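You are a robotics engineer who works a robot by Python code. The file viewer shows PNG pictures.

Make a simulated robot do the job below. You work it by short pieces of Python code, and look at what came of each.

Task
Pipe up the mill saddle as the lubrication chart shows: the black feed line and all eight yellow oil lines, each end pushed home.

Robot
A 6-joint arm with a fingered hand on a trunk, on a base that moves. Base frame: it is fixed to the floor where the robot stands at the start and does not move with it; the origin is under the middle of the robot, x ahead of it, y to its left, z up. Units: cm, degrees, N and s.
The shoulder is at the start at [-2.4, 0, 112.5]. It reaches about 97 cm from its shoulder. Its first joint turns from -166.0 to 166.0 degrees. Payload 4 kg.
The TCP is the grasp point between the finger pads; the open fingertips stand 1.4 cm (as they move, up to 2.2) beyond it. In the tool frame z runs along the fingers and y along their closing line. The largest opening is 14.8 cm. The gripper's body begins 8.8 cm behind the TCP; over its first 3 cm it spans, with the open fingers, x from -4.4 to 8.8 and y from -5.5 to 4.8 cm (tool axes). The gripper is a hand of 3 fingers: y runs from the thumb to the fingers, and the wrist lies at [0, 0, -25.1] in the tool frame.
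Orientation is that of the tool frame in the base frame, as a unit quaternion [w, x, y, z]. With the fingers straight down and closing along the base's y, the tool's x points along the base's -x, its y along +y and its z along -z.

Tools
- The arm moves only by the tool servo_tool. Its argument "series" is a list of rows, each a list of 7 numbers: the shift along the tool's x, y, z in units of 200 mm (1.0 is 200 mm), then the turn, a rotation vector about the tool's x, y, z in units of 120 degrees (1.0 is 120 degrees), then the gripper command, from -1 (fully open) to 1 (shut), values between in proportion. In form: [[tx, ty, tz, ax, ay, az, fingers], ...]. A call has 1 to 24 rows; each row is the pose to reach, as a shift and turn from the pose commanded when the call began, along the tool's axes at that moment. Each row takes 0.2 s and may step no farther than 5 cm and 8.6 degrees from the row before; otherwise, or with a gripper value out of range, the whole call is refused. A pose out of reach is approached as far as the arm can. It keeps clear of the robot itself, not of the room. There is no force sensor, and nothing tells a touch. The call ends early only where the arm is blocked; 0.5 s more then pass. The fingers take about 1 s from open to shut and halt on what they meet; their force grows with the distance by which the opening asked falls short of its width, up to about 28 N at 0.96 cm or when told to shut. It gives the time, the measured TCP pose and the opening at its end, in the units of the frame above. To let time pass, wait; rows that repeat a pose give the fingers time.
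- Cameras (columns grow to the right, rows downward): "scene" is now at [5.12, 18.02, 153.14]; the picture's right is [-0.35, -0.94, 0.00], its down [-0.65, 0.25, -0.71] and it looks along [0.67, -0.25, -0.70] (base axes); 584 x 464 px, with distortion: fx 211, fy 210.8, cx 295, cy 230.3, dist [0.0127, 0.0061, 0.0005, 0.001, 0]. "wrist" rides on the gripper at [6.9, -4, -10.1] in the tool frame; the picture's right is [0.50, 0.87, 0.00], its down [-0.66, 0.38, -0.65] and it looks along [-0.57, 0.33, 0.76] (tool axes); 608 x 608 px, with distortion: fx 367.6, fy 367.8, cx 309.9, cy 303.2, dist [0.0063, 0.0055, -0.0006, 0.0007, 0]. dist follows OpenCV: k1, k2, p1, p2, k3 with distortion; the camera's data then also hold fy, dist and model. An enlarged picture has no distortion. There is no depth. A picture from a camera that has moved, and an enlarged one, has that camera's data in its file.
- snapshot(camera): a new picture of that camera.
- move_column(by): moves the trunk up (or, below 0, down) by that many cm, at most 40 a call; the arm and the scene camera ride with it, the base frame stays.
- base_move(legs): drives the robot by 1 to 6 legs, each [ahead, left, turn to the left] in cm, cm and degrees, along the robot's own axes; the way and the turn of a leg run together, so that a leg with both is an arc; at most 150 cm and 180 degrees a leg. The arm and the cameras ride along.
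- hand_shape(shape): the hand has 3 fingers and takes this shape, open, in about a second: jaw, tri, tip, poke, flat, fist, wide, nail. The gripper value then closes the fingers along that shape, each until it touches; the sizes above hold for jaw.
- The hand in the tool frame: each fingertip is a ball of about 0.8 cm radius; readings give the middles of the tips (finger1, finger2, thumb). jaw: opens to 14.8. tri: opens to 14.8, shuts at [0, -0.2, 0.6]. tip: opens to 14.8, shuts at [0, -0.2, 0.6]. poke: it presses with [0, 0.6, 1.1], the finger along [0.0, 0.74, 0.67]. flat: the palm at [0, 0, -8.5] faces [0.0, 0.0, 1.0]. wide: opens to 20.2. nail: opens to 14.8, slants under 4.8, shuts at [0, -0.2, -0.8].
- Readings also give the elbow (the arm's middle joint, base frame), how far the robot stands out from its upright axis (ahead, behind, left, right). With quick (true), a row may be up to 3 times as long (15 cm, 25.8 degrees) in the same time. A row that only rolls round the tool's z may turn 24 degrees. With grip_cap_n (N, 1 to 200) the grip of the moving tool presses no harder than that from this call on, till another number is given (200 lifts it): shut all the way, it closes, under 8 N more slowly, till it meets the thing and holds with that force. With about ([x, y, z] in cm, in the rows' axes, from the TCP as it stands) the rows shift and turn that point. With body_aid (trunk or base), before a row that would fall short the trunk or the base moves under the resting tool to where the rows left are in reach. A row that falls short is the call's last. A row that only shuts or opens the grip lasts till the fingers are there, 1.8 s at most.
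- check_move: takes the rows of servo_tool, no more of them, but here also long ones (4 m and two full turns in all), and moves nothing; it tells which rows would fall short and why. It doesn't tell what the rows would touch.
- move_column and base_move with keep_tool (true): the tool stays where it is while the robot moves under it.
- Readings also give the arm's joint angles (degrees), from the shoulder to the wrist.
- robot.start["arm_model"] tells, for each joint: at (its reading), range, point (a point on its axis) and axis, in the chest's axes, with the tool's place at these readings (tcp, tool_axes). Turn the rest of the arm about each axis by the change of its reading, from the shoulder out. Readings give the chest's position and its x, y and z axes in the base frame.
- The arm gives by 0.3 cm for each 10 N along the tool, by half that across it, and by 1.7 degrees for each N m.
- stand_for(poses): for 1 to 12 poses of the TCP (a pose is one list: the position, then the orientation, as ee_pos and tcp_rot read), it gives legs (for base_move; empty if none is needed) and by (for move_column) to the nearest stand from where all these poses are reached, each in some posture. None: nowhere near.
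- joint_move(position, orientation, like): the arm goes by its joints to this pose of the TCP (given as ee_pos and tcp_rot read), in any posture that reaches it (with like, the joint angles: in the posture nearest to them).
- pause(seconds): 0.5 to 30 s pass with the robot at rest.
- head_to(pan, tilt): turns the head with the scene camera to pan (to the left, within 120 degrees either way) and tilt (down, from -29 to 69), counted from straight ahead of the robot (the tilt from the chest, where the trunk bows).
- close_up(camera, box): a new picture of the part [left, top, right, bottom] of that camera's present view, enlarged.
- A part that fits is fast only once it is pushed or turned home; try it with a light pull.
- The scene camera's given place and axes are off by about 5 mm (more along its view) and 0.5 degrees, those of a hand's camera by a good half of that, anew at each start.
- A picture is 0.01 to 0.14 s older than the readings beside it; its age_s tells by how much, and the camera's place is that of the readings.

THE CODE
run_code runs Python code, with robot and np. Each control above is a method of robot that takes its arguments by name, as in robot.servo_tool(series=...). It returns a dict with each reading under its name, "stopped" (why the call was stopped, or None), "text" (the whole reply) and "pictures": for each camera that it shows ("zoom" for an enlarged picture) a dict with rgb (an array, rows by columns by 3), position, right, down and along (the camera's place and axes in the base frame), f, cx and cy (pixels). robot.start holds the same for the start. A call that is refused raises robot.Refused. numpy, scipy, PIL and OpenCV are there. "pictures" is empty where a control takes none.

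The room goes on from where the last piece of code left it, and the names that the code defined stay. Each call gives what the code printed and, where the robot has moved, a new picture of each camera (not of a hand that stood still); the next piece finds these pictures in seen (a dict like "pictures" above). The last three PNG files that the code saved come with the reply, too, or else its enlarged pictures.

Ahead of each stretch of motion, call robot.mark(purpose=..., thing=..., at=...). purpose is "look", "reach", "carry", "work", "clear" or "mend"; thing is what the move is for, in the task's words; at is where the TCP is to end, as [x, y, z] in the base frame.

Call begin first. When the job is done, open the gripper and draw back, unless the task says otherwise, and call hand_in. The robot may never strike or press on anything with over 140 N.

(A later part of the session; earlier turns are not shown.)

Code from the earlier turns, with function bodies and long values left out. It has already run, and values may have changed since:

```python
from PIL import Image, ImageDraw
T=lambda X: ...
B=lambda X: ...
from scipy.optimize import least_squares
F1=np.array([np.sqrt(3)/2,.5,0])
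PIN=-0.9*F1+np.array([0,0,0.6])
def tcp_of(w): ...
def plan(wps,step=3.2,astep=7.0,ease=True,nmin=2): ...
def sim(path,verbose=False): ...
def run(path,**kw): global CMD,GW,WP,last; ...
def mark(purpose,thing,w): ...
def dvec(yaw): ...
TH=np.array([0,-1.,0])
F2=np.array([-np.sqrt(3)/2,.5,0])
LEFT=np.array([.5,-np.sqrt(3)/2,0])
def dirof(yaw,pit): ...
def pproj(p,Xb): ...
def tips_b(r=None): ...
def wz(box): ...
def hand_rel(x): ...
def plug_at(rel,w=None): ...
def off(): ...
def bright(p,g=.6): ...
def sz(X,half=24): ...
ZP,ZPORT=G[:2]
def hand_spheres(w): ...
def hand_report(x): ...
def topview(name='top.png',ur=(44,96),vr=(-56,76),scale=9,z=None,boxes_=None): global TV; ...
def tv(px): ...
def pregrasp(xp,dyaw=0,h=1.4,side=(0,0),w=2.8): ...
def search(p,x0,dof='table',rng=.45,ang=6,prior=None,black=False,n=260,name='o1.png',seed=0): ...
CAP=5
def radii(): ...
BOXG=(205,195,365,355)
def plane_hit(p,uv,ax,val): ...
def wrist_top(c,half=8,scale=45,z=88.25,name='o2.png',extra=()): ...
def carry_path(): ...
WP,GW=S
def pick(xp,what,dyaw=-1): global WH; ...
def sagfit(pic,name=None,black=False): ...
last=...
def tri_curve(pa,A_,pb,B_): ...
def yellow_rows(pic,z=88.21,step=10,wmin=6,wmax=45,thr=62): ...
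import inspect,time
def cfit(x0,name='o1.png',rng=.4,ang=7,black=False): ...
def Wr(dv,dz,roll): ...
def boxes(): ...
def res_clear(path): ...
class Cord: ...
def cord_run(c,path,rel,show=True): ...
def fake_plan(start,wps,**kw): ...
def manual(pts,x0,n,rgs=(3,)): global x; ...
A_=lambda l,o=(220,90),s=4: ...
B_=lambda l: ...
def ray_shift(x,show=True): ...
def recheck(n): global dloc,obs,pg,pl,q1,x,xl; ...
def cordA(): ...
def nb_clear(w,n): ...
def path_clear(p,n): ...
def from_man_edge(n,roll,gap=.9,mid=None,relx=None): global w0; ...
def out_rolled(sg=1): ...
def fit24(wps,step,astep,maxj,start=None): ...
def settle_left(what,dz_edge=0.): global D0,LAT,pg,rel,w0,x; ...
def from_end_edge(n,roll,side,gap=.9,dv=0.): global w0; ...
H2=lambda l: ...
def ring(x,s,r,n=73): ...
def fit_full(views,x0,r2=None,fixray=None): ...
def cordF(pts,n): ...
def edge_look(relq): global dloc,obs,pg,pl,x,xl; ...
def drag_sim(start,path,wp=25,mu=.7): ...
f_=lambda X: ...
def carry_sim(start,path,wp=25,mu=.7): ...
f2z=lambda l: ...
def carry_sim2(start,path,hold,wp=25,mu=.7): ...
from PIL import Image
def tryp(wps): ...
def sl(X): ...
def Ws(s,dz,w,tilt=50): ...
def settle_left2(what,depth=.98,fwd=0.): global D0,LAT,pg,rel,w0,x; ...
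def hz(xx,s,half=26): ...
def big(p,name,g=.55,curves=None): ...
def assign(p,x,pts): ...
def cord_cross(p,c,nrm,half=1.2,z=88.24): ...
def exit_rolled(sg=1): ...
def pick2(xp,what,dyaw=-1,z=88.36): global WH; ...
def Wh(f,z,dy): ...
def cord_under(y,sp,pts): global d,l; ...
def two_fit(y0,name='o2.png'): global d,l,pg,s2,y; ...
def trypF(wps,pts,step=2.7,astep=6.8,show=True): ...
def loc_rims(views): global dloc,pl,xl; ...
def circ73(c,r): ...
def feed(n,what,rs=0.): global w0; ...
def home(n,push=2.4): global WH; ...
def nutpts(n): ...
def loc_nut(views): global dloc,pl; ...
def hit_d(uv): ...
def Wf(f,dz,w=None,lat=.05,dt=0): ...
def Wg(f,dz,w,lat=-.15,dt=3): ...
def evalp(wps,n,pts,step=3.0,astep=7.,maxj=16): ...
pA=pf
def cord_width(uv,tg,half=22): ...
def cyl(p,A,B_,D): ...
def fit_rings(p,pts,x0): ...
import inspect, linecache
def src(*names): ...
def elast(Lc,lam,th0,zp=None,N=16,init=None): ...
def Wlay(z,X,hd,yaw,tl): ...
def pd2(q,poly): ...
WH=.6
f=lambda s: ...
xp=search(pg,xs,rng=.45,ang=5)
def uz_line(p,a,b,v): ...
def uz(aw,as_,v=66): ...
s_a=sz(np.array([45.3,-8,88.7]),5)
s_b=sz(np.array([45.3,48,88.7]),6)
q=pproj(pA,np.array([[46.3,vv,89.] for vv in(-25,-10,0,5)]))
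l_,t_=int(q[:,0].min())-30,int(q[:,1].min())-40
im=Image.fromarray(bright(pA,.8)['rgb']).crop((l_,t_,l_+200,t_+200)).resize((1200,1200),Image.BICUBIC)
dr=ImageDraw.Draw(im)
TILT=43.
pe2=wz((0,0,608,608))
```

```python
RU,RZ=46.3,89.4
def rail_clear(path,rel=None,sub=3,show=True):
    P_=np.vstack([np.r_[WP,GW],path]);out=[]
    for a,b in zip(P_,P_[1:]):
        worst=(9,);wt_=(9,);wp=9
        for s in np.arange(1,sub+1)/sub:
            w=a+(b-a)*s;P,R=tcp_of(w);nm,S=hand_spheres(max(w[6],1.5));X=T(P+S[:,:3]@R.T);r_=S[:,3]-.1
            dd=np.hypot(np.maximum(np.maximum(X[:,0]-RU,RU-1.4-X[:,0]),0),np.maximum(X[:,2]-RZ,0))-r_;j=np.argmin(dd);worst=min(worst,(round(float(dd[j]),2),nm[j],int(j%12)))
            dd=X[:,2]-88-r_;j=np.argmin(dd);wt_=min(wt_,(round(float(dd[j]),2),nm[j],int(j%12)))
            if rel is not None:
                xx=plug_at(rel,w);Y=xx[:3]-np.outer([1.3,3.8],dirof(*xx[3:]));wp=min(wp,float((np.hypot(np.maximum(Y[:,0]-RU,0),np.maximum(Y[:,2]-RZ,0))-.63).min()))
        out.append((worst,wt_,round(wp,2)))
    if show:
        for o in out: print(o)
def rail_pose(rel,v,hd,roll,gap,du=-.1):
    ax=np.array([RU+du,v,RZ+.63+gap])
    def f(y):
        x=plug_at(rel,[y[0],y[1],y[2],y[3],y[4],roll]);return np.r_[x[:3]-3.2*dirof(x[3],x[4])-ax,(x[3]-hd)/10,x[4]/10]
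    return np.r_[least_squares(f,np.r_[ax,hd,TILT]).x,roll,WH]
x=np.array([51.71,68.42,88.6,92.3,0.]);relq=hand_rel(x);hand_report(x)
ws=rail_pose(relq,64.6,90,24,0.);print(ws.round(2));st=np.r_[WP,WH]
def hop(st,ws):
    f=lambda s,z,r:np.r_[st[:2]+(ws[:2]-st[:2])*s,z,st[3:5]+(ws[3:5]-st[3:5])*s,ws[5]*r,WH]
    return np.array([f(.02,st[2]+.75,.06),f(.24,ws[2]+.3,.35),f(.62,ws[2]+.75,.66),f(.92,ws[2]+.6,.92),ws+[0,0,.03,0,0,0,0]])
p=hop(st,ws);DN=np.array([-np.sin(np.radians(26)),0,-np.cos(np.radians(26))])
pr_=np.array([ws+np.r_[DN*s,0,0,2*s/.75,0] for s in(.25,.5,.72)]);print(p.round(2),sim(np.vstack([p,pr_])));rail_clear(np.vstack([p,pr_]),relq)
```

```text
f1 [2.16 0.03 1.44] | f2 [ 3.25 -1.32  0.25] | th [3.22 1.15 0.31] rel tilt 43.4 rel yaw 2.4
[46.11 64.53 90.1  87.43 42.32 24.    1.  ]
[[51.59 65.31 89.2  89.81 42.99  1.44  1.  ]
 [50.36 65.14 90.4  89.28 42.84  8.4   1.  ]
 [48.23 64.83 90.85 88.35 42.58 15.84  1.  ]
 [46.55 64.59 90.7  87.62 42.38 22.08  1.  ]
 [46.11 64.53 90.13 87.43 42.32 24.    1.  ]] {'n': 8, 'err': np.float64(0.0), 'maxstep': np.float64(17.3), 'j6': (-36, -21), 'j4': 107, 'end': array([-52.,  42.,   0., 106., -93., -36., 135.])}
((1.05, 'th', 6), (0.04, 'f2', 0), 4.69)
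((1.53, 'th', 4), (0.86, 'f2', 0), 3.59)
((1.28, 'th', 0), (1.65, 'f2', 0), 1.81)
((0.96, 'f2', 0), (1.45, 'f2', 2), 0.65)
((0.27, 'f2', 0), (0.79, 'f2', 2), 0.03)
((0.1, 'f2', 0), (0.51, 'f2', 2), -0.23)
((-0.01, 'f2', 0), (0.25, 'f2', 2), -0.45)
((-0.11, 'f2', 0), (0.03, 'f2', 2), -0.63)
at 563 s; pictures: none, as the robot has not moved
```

```python
ws=rail_pose(relq,64.6,90,24,0.,du=.03);p=hop(st,ws)
pr_=np.array([ws+np.r_[DN*s,0,0,2*s/.75,0] for s in(.25,.5,.7)]);rail_clear(np.vstack([p,pr_])[-4:],relq)
mark('carry','yellow line 5-D: first plug, on to the rail',ws);run(p,grip_cap_n=5)
mark('work','yellow line 5-D: settle plug in the grip',pr_[-1]);run(pr_[:2],grip_cap_n=1);print(radii(),tips_b().round(2).tolist());time.sleep(.4)
pg=wz(BOXG);x=cfit(np.r_[46.33,67.8,90.0,90,0],rng=.35,ang=6)
pB=wz((0,0,608,608));Image.fromarray(bright(pB,.8)['rgb']).resize((1216,1216),Image.BICUBIC).save('a.png')
```

```text
((0.08, 'th', 0), (0.18, 'f2', 0), 0.03)
((0.23, 'f2', 0), (0.51, 'f2', 2), -0.23)
((0.12, 'th', 0), (0.25, 'f2', 2), -0.45)
((-0.05, 'th', 0), (0.05, 'f2', 2), -0.63)
t 564.4 pinch [46.32 64.55 90.3 ] err [0.08 0.02 0.17] rot [-0.06  0.09  0.02] w 1.27 [[0.68, 0.35, 0.24], [-0.81, 0.35, 0.28], [-0.08, -0.99, 0.37]] q [-51.7, 40.2, 0.0, 106.0, -94.0, -34.6, 135.3]
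t 565.3 pinch [46.17 64.58 89.85] err [0.15 0.06 0.21] rot [-0.08 -0.06  0.14] w 0.93 [[1.09, 0.54, 0.58], [-1.17, 0.71, 0.58], [-0.03, -1.01, 0.5]] q [-51.5, 40.9, 0.0, 105.8, -93.8, -35.5, 135.4]
[1.22 1.37 1.01] [[46.76, 66.13, 91.14], [47.31, 64.72, 89.46], [45.52, 64.84, 90.47]]
plug [46.51 67.77 90.12 85.7   0.77] score 0.19 0.19 res 0.17
centred [46.55 67.87 89.8  85.7   0.77]
f1 [1.7  0.28 1.37] | f2 [ 3.09 -1.03  0.15] | th [3.09 1.03 0.29] rel tilt 40.8 rel yaw -1.3
at 565 s; pictures: scene, wrist, o1.png, a.png
```

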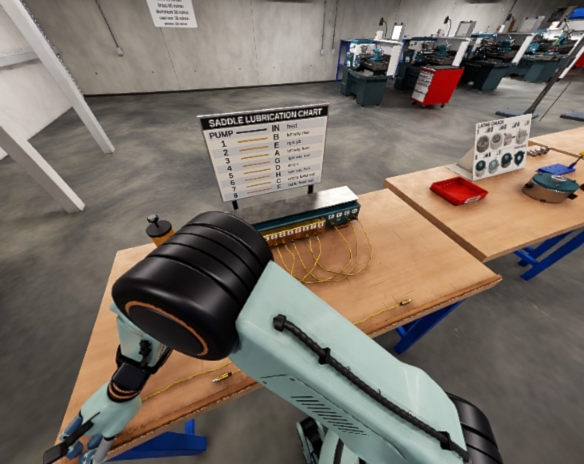

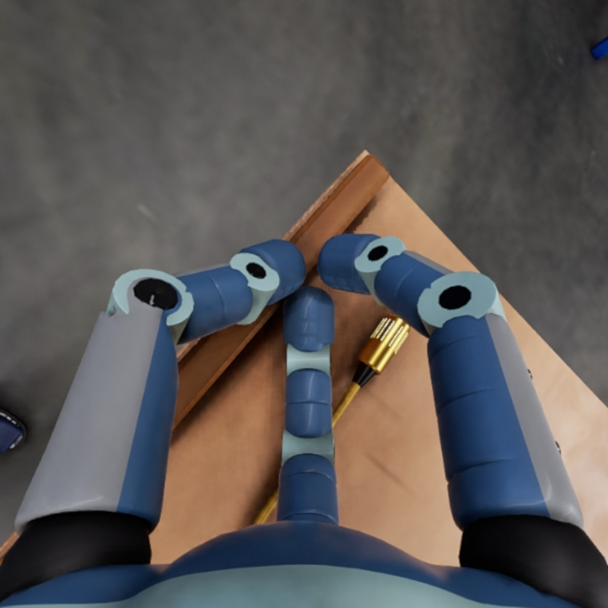

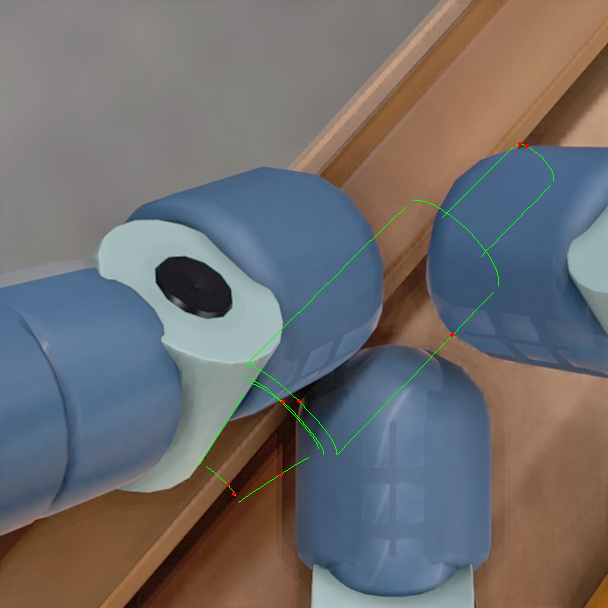

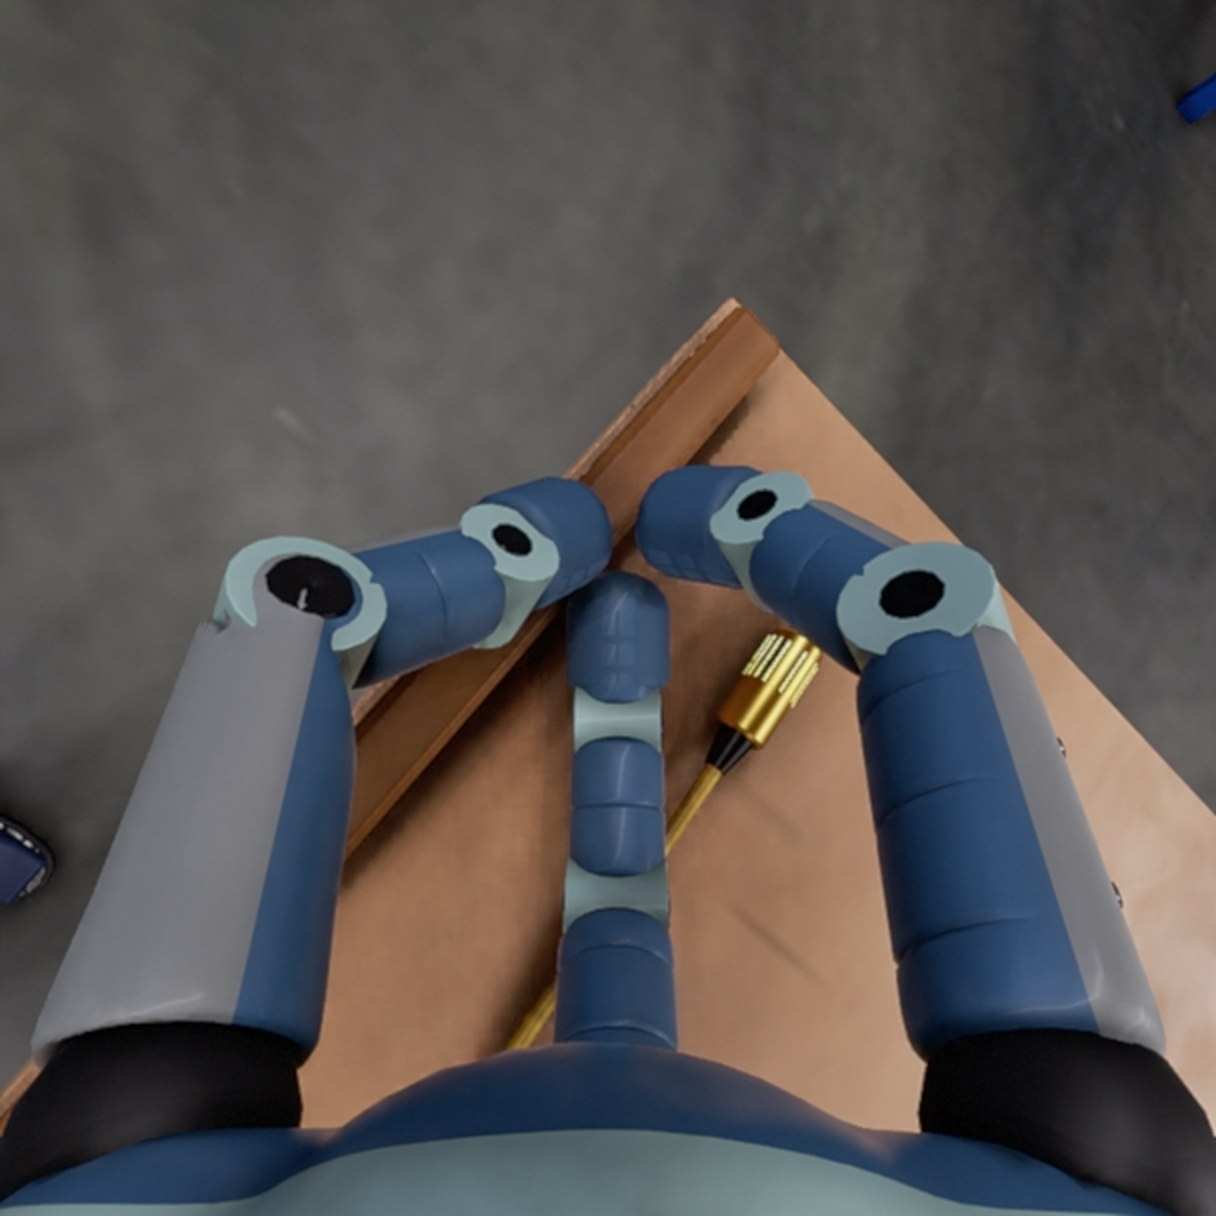

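```python
import re
pz=wz((330,290,440,400));X0=plane_hit(pB,(369,366),2,88.63);X1=plane_hit(pB,(340,410),2,88.4);print(X0,X1)
hd=np.degrees(np.arctan2(*(X0-X1)[[1,0]]));xs=search(pz,np.r_[X0+3.85*dvec(hd),hd,0],rng=.35,ang=6,name='o1.png',n=500)
pe=wz((330,130,410,210));big(pe,'o2.png',.9)
```

```text
[51.197 64.808 88.63 ] [51.405 62.551 88.4  ]
plug [51.07 68.6  88.63 91.92  0.  ] score 0.98 0.97 res 0.68
at 565 s; pictures: o1.png, o2.png
```

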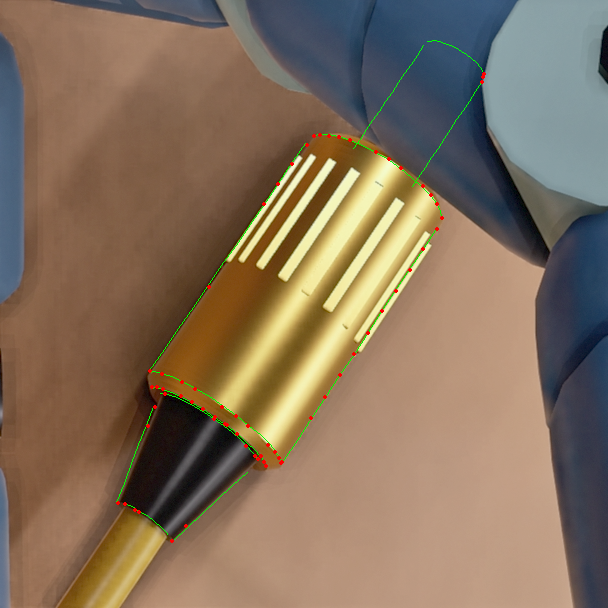

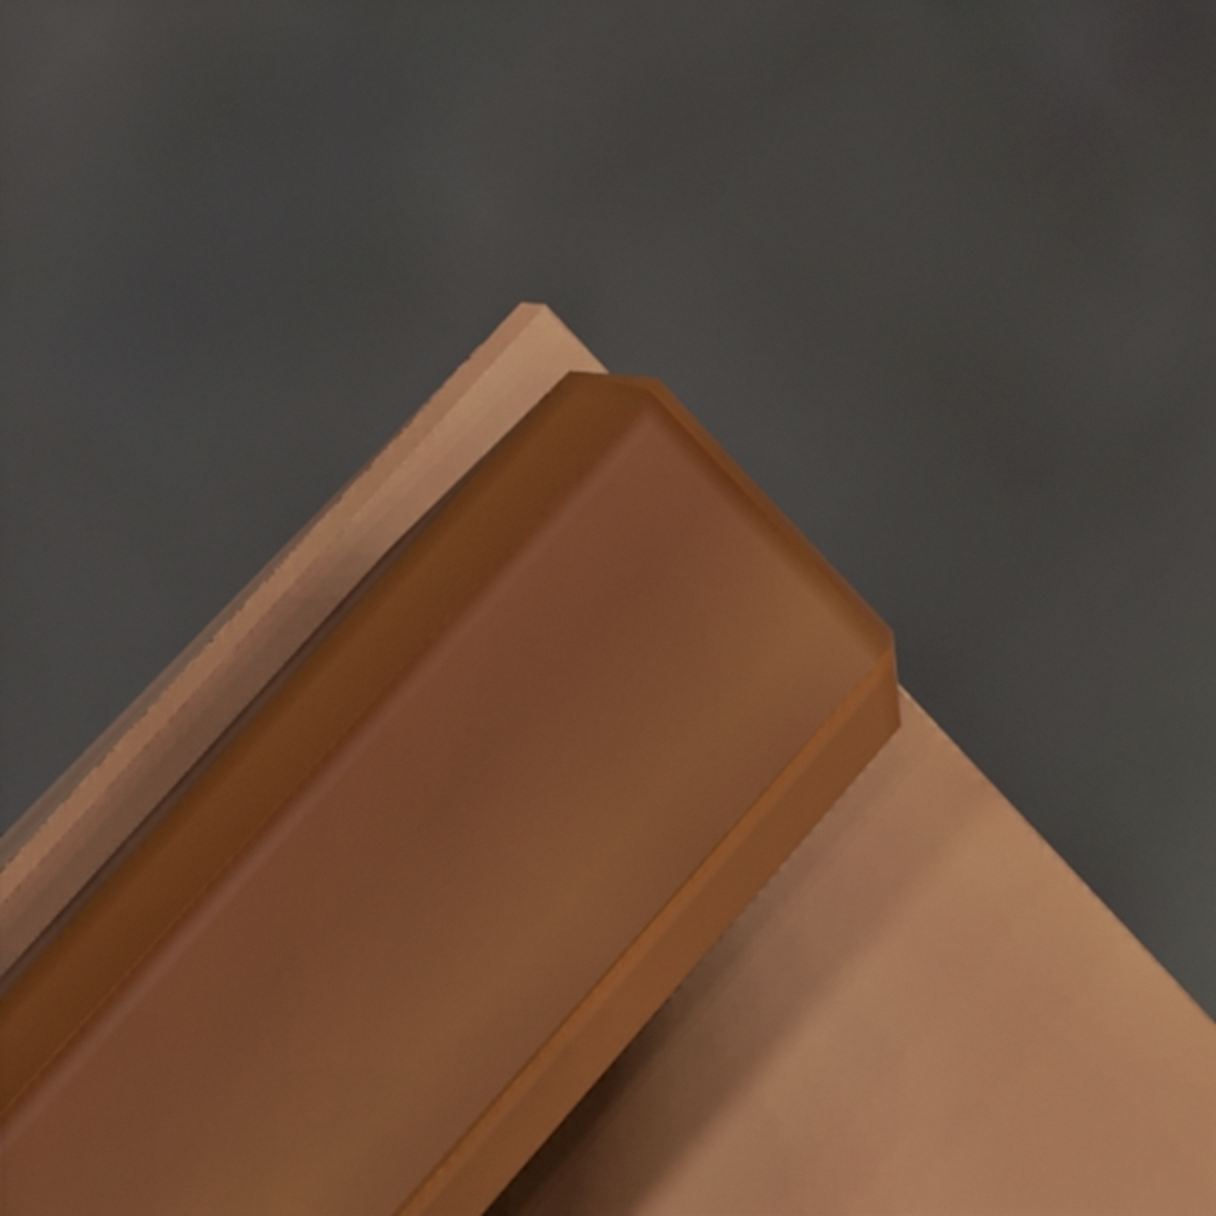

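```python
cam2=T(pe['position']);e2=np.array([plane_hit(pe,q,2,88.) for q in H2([(570,372),(901,724),(608,372),(898,684),(545,304),(1216,1022)])]);print(cam2.round(2),e2.round(2).tolist())
vb=e2[2:,1].mean();k2=(vb-cam2[1])/(cam2[2]-88);k1=(72.96-61.56)/13.92;dv=vb-e2[:2,1].mean()
# corner at height h, short of the bench end by g:  apparent v = vb-g+h*k*(1+..)
from scipy.optimize import fsolve
f=lambda y:[(72.96-y[1]-61.56)*13.92/(13.92-y[0])+61.56-72.97,(vb-y[1]-cam2[1])*(cam2[2]-88)/(cam2[2]-88-y[0])+cam2[1]-(vb-dv)]
hh,gg=fsolve(f,[1.2,1]);print('lower bevel height',hh,gg);print([plane_hit(pe,q,2,88+hh)[0].round(2) for q in H2([(570,372),(901,724),(0,1003),(482,1216)])])
```

```text
[ 44.36  61.15 103.44] [[45.06, 72.73, 88.0], [46.59, 72.72, 88.0], [45.15, 72.83, 88.0], [46.5, 72.82, 88.0], [44.86, 72.83, 88.0], [48.02, 72.81, 88.0]]
lower bevel height 1.5507886469028533 1.261156498649443
[np.float64(44.99), np.float64(46.36), np.float64(44.96), np.float64(46.35)]
at 565 s; pictures: none, as the robot has not moved
```

```python
RU,RZ=46.35,89.55;TILT=51.;APIN=3.2;hov=pregrasp(xs,dyaw=-1,h=1.3,w=2.3);a=np.r_[WP,1.];
m=a+[.9,.1,1.1,0,1.5,-5,.7];m2=a*.3+hov*.7;m2[2]=91.0;m2[6]=2.3
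p=plan([m,m2,hov],step=2.2,astep=7.6);print(sim(p));rail_clear(p)
mark('mend','yellow line 5-D: pick the slipped plug up again',hov);run(p,grip_cap_n=2);time.sleep(.3)
pg=wz(BOXG);xp=search(pg,xs,rng=.3,ang=4);print(off().round(2))
```

```text
{'n': 6, 'err': np.float64(0.0), 'maxstep': np.float64(13.5), 'j6': (-34, -29), 'j4': 111, 'end': array([-52.,  40.,   0., 111., -57., -30.,  82.])}
((0.11, 'th', 0), (0.43, 'f2', 2), 9)
((0.6, 'th', 0), (1.07, 'f2', 2), 9)
((0.99, 'th', 0), (1.68, 'f2', 1), 9)
((1.24, 'th', 0), (1.9, 'f2', 0), 9)
((1.06, 'th', 2), (1.42, 'f2', 0), 9)
((0.93, 'th', 5), (1.13, 'f2', 0), 9)
t 567.7 pinch [51.05 65.4  90.12] err [-0.13 -0.    0.19] rot [-0.05 -0.26  0.02] w 2.16 [[1.6, 0.94, 0.6], [-1.71, 0.98, 0.6], [0.01, -2.04, 0.57]] q [-52.5, 39.7, 0.0, 111.4, -56.4, -29.9, 81.1]
plug [51.1  68.59 88.63 91.8   0.  ] score 1.08 1.07 res 0.8
[-0.14 -0.02  0.12]
at 568 s; pictures: scene, wrist, o1.png
```

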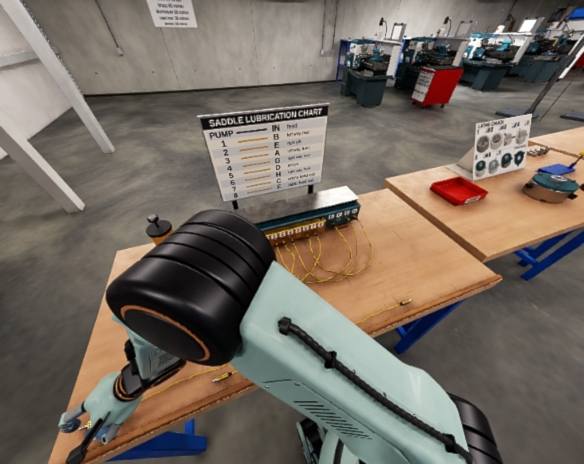

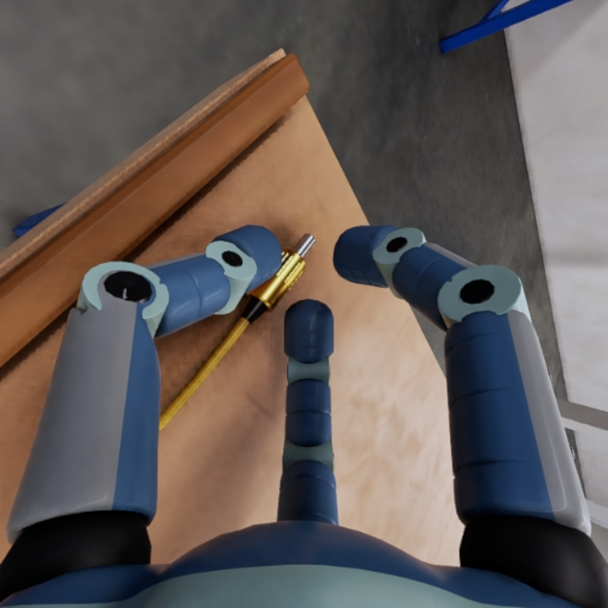

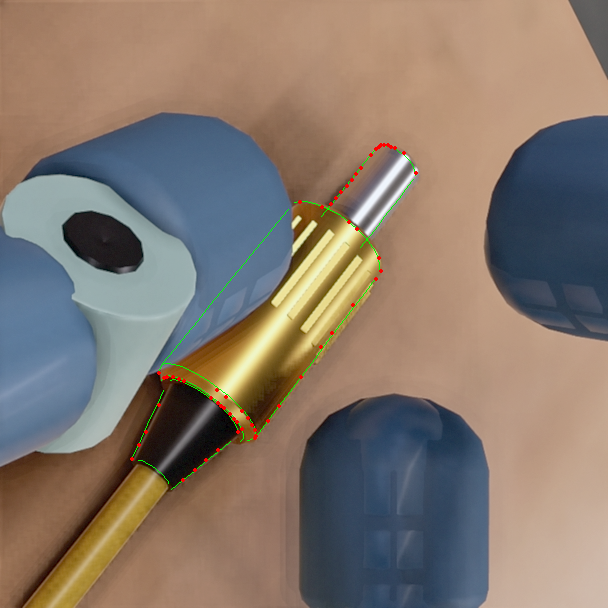

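```python
CAP=2;pick2(xp,'yellow line 5-D: first plug',dyaw=-.5,z=88.4);time.sleep(.3)
pg=wz(BOXG);x=search(pg,xp,rng=.25,ang=4);hand_report(x)
```

```text
t 569.1 pinch [51.14 65.41 88.69] err [-0.15  0.01  0.29] rot [ 0.34 -0.21  0.13] w 1.7 [[1.16, 0.8, 0.49], [-1.2, 0.92, 0.53], [0.06, -1.34, 0.4]] q [-51.9, 41.7, 0.0, 110.6, -56.0, -31.3, 79.6]
radii [1.41 1.51 1.34] [[51.21, 66.8, 90.51], [52.53, 65.62, 88.94], [49.94, 65.43, 88.98]]
plug [51.06 68.7  88.63 94.91  0.  ] score 0.96 0.96 res 0.73
f1 [1.91 0.01 1.88] | f2 [ 3.2  -1.2   0.31] | th [3.16 1.39 0.36] rel tilt 51.3 rel yaw 3.5
at 569 s; pictures: scene, wrist, o1.png
```

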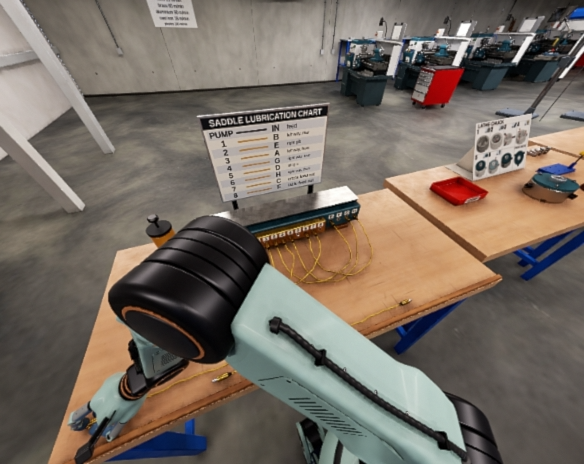

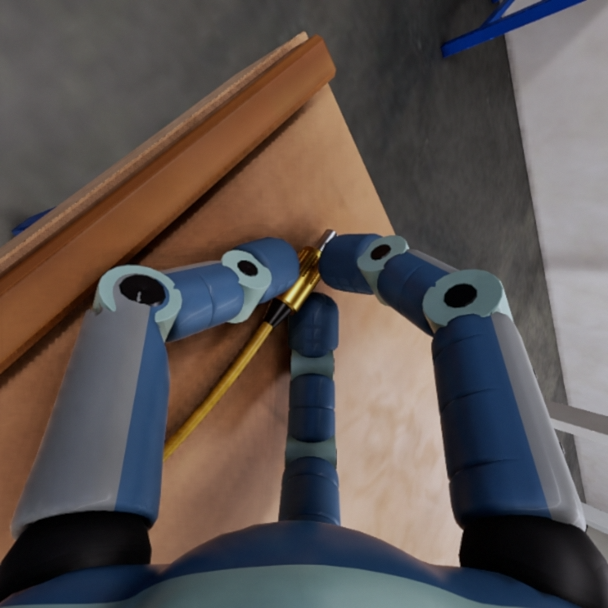

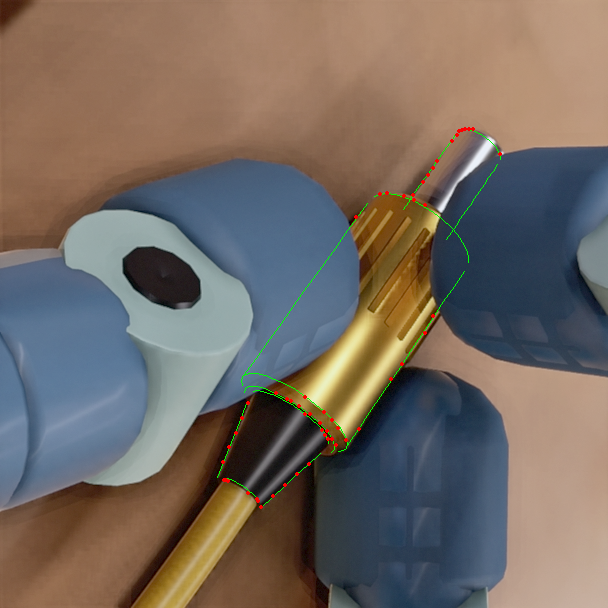

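```python
relq=hand_rel(x);st=np.r_[WP,WH];ws=rail_pose(relq,64.8,90.5,22,-.12,du=0.)
def hop(st,ws):
    f=lambda s,z,r:np.r_[st[:2]+(ws[:2]-st[:2])*s,z,st[3:5]+(ws[3:5]-st[3:5])*r,ws[5]*r,WH]
    return np.array([f(.03,st[2]+1.0,.1),f(.36,ws[2]+.55,.42),f(.82,ws[2]+.7,.74),f(1,ws[2]+.25,1),ws+np.r_[DN*.1,0,0,0,0]])
DN=np.array([-np.sin(np.radians(24)),0,-np.cos(np.radians(24))]);p=hop(st,ws)
pr_=np.array([ws+np.r_[DN*s,0,0,2*s/.75,0] for s in(.35,.58,.75)]);print(p.round(2),sim(np.vstack([p,pr_])));rail_clear(np.vstack([p,pr_]),relq)
mark('carry','yellow line 5-D: first plug, on to the rail',ws);run(p,grip_cap_n=2);print(radii())
pg=wz(BOXG);x=cfit(plug_at(relq),rng=.35,ang=6)
```

```text
[[51.13 65.38 89.4  90.85 50.89  2.2   1.  ]
 [49.46 65.15 90.73 89.39 50.54  9.24  1.  ]
 [47.12 64.82 90.88 87.93 50.2  16.28  1.  ]
 [46.21 64.69 90.43 86.75 49.91 22.    1.  ]
 [46.16 64.69 90.09 86.75 49.91 22.    1.  ]] {'n': 8, 'err': np.float64(0.0), 'maxstep': np.float64(13.0), 'j6': (-39, -31), 'j4': 112, 'end': array([-51.,  42.,   0., 111., -73., -39., 114.])}
((0.28, 'th', 6), (0.07, 'f2', 0), 4.18)
((0.95, 'th', 4), (1.1, 'f2', 0), 2.72)
((0.97, 'th', 0), (1.71, 'f2', 2), 0.87)
((0.41, 'f2', 0), (1.01, 'f2', 2), 0.13)
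((0.26, 'f2', 0), (0.67, 'f2', 2), -0.21)
((0.13, 'f2', 0), (0.4, 'f2', 2), -0.44)
((-0.06, 'th', 0), (0.16, 'f2', 2), -0.63)
((-0.19, 'th', 0), (-0.01, 'f2', 2), -0.63)
t 570.5 pinch [46.06 64.63 89.93] err [-0.1  -0.07 -0.15] rot [-0.15 -0.35  0.09] w 1.21 [[0.92, 0.54, 0.55], [-0.86, 0.59, 0.38], [-0.04, -1.37, 0.52]] q [-51.7, 40.2, 0.0, 112.3, -71.7, -37.0, 112.2]
[1.07 1.04 1.37]
plug [46.48 68.01 90.19 93.32  3.29] score 0.42 0.45 res 0.42
centred [46.19 67.53 91.26 93.32  3.29]
f1 [ 1.7  -0.31  0.28] | f2 [ 2.93 -1.1  -0.75] | th [ 2.73  1.   -1.05] rel tilt 49.1 rel yaw 7.3
at 570 s; pictures: scene, wrist, o1.png
```

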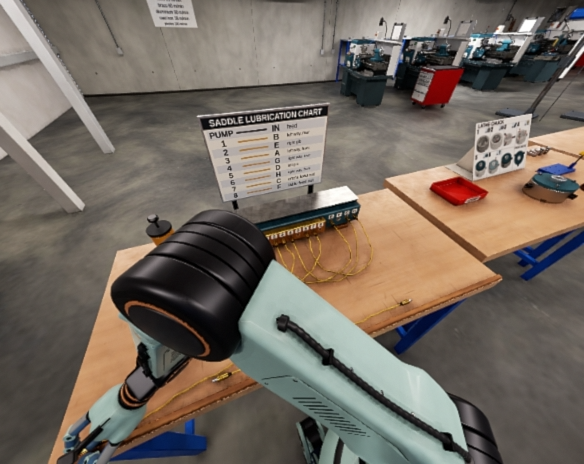

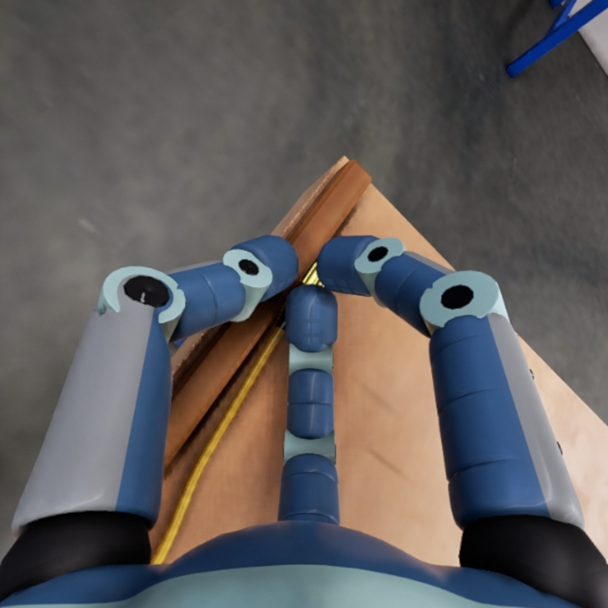

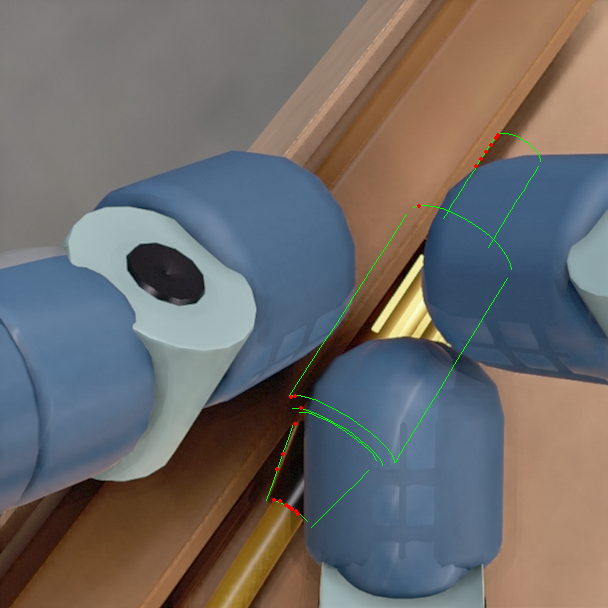

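```python
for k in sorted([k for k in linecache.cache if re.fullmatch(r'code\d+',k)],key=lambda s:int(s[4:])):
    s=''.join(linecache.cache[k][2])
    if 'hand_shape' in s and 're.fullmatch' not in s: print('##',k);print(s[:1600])
print(last['text'])
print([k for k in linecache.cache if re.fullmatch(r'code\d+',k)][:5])
```

```text
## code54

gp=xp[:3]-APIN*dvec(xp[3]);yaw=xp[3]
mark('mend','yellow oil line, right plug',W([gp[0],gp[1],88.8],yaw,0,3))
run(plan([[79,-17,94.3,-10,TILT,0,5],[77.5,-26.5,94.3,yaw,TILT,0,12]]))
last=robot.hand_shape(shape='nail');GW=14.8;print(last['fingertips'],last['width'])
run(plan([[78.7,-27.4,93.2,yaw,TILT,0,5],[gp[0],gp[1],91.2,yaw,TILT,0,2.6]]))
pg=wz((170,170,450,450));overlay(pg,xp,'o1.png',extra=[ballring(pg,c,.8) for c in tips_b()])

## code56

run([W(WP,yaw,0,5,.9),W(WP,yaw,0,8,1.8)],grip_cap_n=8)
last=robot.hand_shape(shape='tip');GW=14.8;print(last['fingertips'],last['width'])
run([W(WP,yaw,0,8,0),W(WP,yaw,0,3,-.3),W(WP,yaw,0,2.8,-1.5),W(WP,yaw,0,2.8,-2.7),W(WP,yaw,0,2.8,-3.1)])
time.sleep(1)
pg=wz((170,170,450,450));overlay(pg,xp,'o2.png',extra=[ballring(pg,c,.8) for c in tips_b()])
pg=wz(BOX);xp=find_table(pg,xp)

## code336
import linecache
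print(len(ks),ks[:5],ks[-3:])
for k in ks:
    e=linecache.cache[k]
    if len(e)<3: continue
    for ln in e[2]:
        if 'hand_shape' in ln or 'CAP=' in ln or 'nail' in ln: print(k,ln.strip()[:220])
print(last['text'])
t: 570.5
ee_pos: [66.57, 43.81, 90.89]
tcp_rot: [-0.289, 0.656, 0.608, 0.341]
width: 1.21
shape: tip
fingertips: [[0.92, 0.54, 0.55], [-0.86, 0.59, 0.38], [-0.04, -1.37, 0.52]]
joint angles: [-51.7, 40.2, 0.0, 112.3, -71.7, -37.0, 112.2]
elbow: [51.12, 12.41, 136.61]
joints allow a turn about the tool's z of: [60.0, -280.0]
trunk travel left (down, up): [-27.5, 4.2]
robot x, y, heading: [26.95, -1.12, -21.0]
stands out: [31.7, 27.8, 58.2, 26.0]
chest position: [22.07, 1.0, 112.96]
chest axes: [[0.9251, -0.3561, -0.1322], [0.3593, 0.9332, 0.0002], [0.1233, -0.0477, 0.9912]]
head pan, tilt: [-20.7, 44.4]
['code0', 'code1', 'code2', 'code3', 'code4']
at 570 s; pictures: none, as the robot has not moved
```

```python
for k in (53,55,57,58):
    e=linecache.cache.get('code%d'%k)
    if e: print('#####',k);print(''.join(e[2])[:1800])
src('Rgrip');print(F1,F2,TH,LEFT,PIN)
pB=wz((0,0,608,608));pz=wz((240,220,380,360));big(pz,'o1.png',.6)
s2=sz(np.array([47.5,62,88.6]),9);Image.fromarray(bright(s2,.8)['rgb']).resize((1168,928),Image.BICUBIC).save('o2.png')
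```

```text
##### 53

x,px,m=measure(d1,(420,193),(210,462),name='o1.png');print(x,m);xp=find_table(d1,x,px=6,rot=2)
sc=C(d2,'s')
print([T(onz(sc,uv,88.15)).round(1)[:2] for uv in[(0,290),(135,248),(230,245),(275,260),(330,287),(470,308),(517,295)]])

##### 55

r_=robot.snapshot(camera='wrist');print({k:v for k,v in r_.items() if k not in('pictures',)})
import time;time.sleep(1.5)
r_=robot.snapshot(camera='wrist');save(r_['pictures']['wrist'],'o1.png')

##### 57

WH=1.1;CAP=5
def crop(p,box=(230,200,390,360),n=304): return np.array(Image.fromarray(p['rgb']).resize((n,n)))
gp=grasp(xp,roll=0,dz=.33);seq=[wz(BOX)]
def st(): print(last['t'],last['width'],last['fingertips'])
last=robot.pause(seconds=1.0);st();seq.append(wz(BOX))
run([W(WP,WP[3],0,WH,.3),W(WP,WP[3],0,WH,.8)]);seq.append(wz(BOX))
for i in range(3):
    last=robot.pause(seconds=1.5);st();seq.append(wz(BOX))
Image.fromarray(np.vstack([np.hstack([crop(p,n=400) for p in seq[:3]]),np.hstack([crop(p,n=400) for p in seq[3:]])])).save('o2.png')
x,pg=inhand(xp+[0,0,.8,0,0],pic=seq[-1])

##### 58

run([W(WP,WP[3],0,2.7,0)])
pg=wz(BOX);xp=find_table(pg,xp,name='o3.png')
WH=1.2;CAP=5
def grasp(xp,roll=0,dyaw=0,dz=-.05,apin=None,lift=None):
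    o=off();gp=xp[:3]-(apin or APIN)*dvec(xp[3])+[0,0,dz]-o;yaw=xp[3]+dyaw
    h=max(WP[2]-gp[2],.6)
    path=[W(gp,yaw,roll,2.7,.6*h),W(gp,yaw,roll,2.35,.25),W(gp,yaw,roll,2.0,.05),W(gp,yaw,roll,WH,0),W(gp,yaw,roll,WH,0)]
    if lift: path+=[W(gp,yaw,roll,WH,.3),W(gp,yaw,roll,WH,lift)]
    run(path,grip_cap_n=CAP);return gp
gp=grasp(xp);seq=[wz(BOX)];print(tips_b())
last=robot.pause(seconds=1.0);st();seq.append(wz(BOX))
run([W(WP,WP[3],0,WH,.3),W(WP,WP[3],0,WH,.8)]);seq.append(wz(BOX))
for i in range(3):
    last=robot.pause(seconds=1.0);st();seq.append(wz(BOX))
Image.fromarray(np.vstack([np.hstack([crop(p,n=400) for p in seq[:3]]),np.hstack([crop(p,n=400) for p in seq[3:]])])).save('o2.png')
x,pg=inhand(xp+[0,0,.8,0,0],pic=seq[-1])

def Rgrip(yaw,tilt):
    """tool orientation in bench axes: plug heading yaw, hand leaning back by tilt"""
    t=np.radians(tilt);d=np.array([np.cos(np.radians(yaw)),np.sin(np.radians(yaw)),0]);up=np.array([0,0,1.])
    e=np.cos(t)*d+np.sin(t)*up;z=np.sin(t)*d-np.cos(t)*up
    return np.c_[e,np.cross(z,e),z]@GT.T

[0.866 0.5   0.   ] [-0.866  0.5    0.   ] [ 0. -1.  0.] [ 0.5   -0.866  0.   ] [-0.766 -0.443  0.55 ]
at 570 s; pictures: o1.png, o2.png
```

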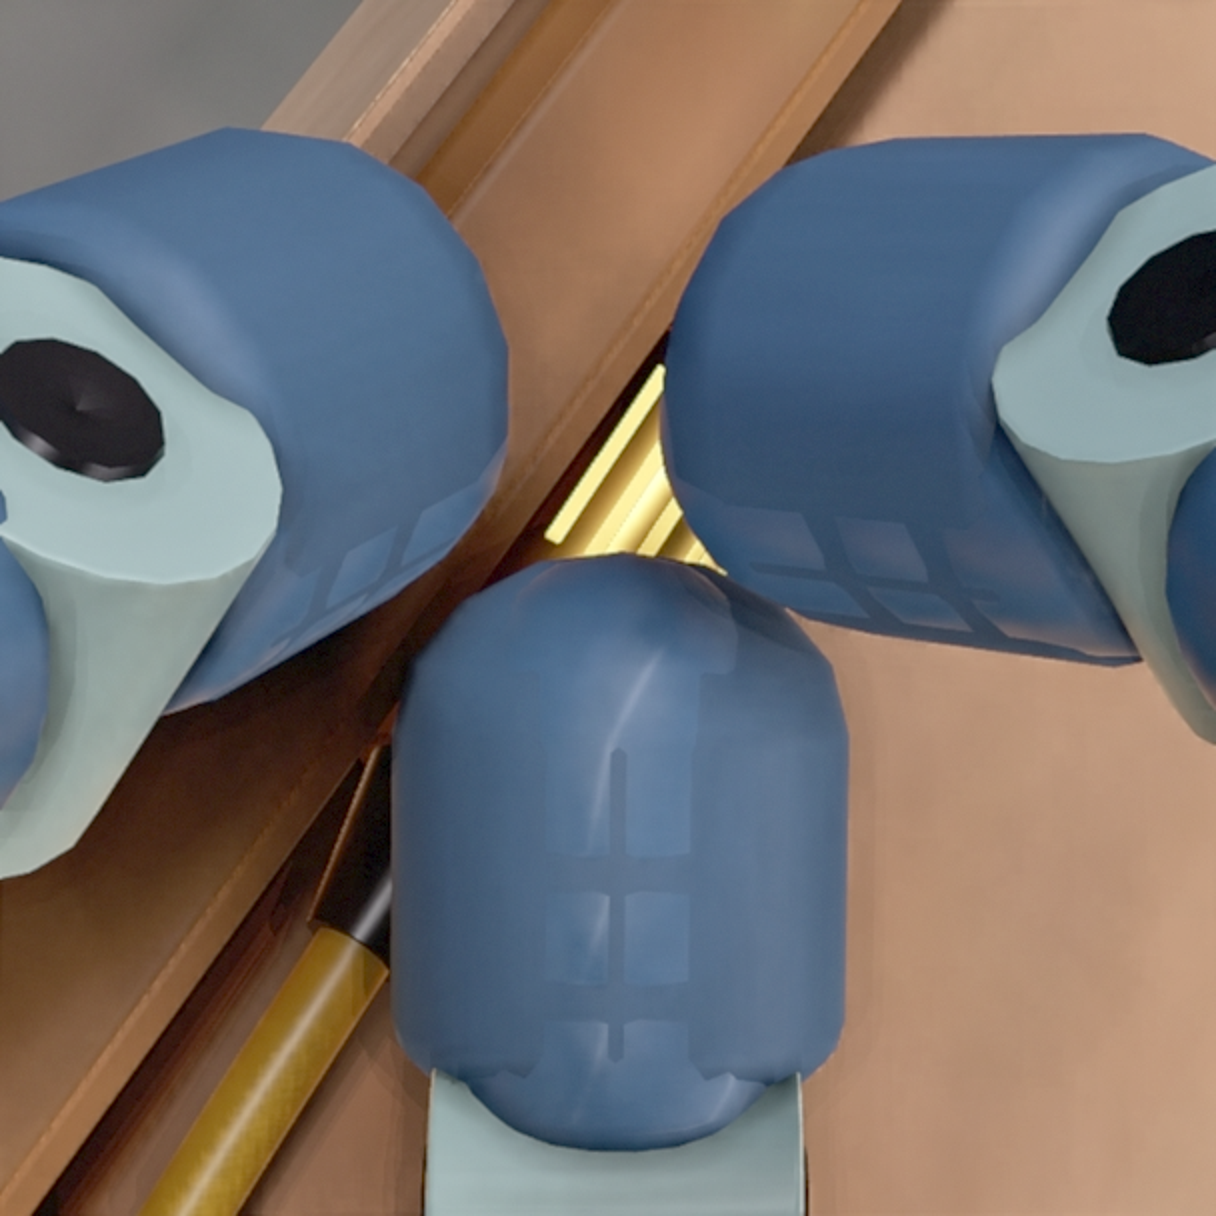

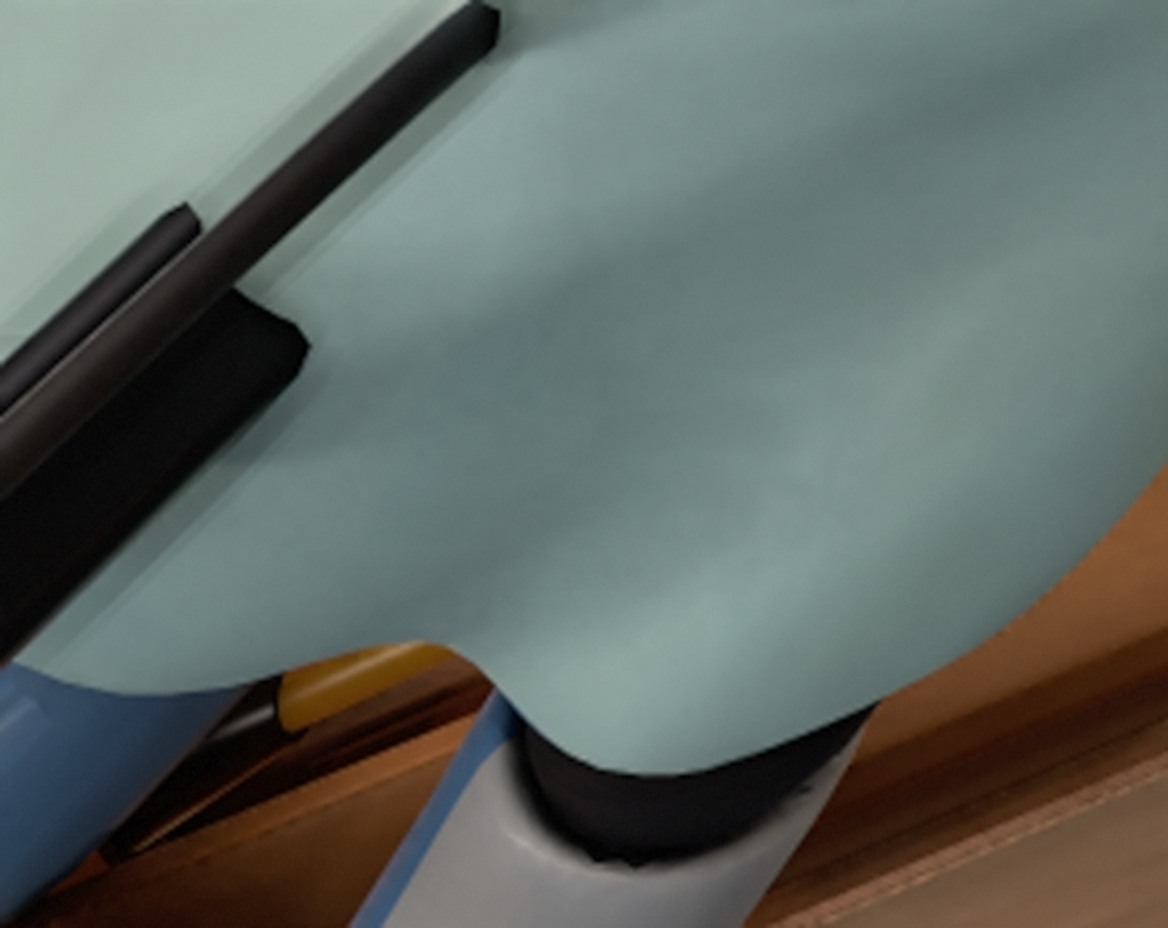

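```python
print(tips_b().round(2).tolist(),T(pz['position']).round(2))
print('boot end',plane_hit(pz,(176,472),2,88.63).round(2),'knurl L',plane_hit(pz,(275,270),2,88.9).round(2),plane_hit(pz,(331,183),2,88.9).round(2))
print('rail',[plane_hit(pz,q,2,89.3)[:2].round(2).tolist() for q in H2([(35,1216),(480,590),(790,160),(900,0)])])
print('cord',[plane_hit(pB,q,2,z_)[:2].round(2).tolist() for q,z_ in(((262,360),88.55),((232,410),88.35),((200,468),88.22),((178,515),88.22),((160,560),88.22))])
topview('top.png',ur=(42,66),vr=(0,74),scale=15.5,z=88.2)
```

```text
[[46.69, 65.85, 91.31], [47.1, 64.72, 90.0], [45.04, 64.77, 90.5]] [ 43.14  59.77 102.92]
boot end [47.06 63.64 88.63] knurl L [46.65 65.78 88.9 ] [46.6 66.9 88.9]
rail [[46.4, 61.64], [46.41, 65.19], [46.43, 68.03], [46.42, 69.17]]
cord [[47.19, 62.16], [47.39, 59.97], [47.66, 57.68], [47.96, 56.04], [48.32, 54.62]]
at 570 s; pictures: top.png
```

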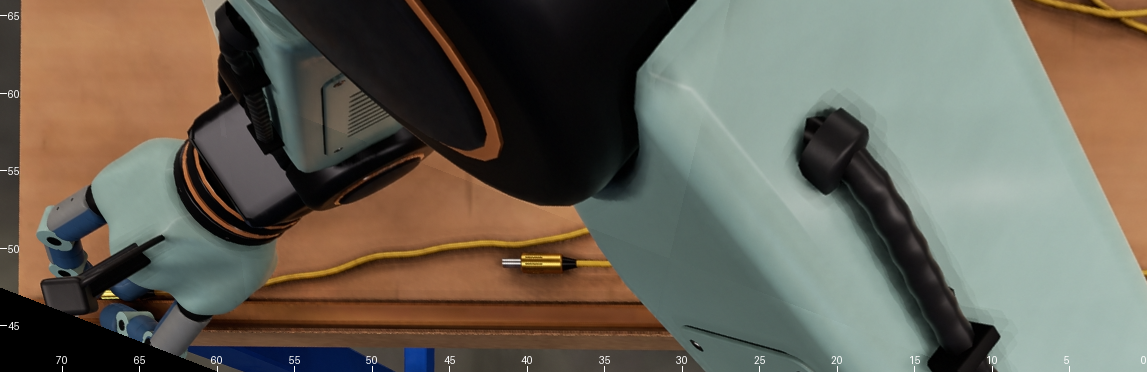

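```python
RU,RZ=46.4,89.68
cd=np.array([plane_hit(pB,q,2,88.22)[:2] for q in((200,468),(178,515),(160,560))]);print([tv((a,b)) for a,b in((300,277),(340,266),(380,256),(440,246),(520,243))])
a=np.r_[WP,1.];wd=np.array([49.55,51.0,88.7,112,35,0,1.9])
m1=a+[.3,-.4,1.3,2,-1,-2,.3];m2=np.array([49.0,54,91.6,106,38,4,1.9]);hv=wd+[0,0,1.0,0,0,0,0]
p=plan([m1,m2,hv],step=2.8,astep=7.5);print(sim(p));rail_clear(np.vstack([p,wd]))
```

```text
[array([48.129, 54.645, 88.629]), array([48.839, 52.065, 88.629]), array([49.484, 49.484, 88.629]), array([50.129, 45.613, 88.629]), array([50.323, 40.452, 88.629])]
{'n': 8, 'err': np.float64(0.0), 'maxstep': np.float64(8.8), 'j6': (-36, -30), 'j4': 119, 'end': array([ -43.,   30.,    0.,  119., -112.,  -30.,  108.])}
((0.29, 'f2', 0), (0.94, 'f2', 2), 9)
((0.91, 'f2', 0), (1.76, 'f2', 2), 9)
((1.49, 'th', 0), (2.4, 'f2', 2), 9)
((1.46, 'th', 0), (2.57, 'f2', 0), 9)
((1.47, 'th', 0), (2.66, 'f2', 0), 9)
((1.52, 'th', 0), (2.68, 'f2', 0), 9)
((0.78, 'th', 2), (1.46, 'f2', 0), 9)
((0.51, 'th', 2), (0.98, 'f2', 0), 9)
((0.19, 'th', 4), (-0.02, 'f2', 0), 9)
at 570 s; pictures: none, as the robot has not moved
```

```python
mark('mend','yellow line 5-D: draw the slipped plug away from the rail',wd);run(p,grip_cap_n=5);time.sleep(.3)
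pB=wz((0,0,608,608));Image.fromarray(bright(pB,.8)['rgb']).resize((1216,1216),Image.BICUBIC).save('a.png');print(tips_b().round(2).tolist())
xp=np.array([47.05,68.4,ZP,90,0]);wrist_top((50,58),half=12,scale=40,name='o2.png')
```

```text
t 572.6 pinch [49.55 50.85 89.7 ] err [-0.   -0.15  0.  ] rot [-0.01 -0.23  0.16] w 1.86 [[1.51, 0.97, 0.6], [-1.51, 0.87, 0.61], [0.0, -1.68, 0.63]] q [-42.9, 29.9, 0.0, 119.5, -111.9, -29.6, 107.6]
[[48.78, 52.94, 91.19], [50.93, 51.46, 89.67], [48.17, 50.38, 89.66]]
at 573 s; pictures: scene, wrist, a.png, o2.png
```

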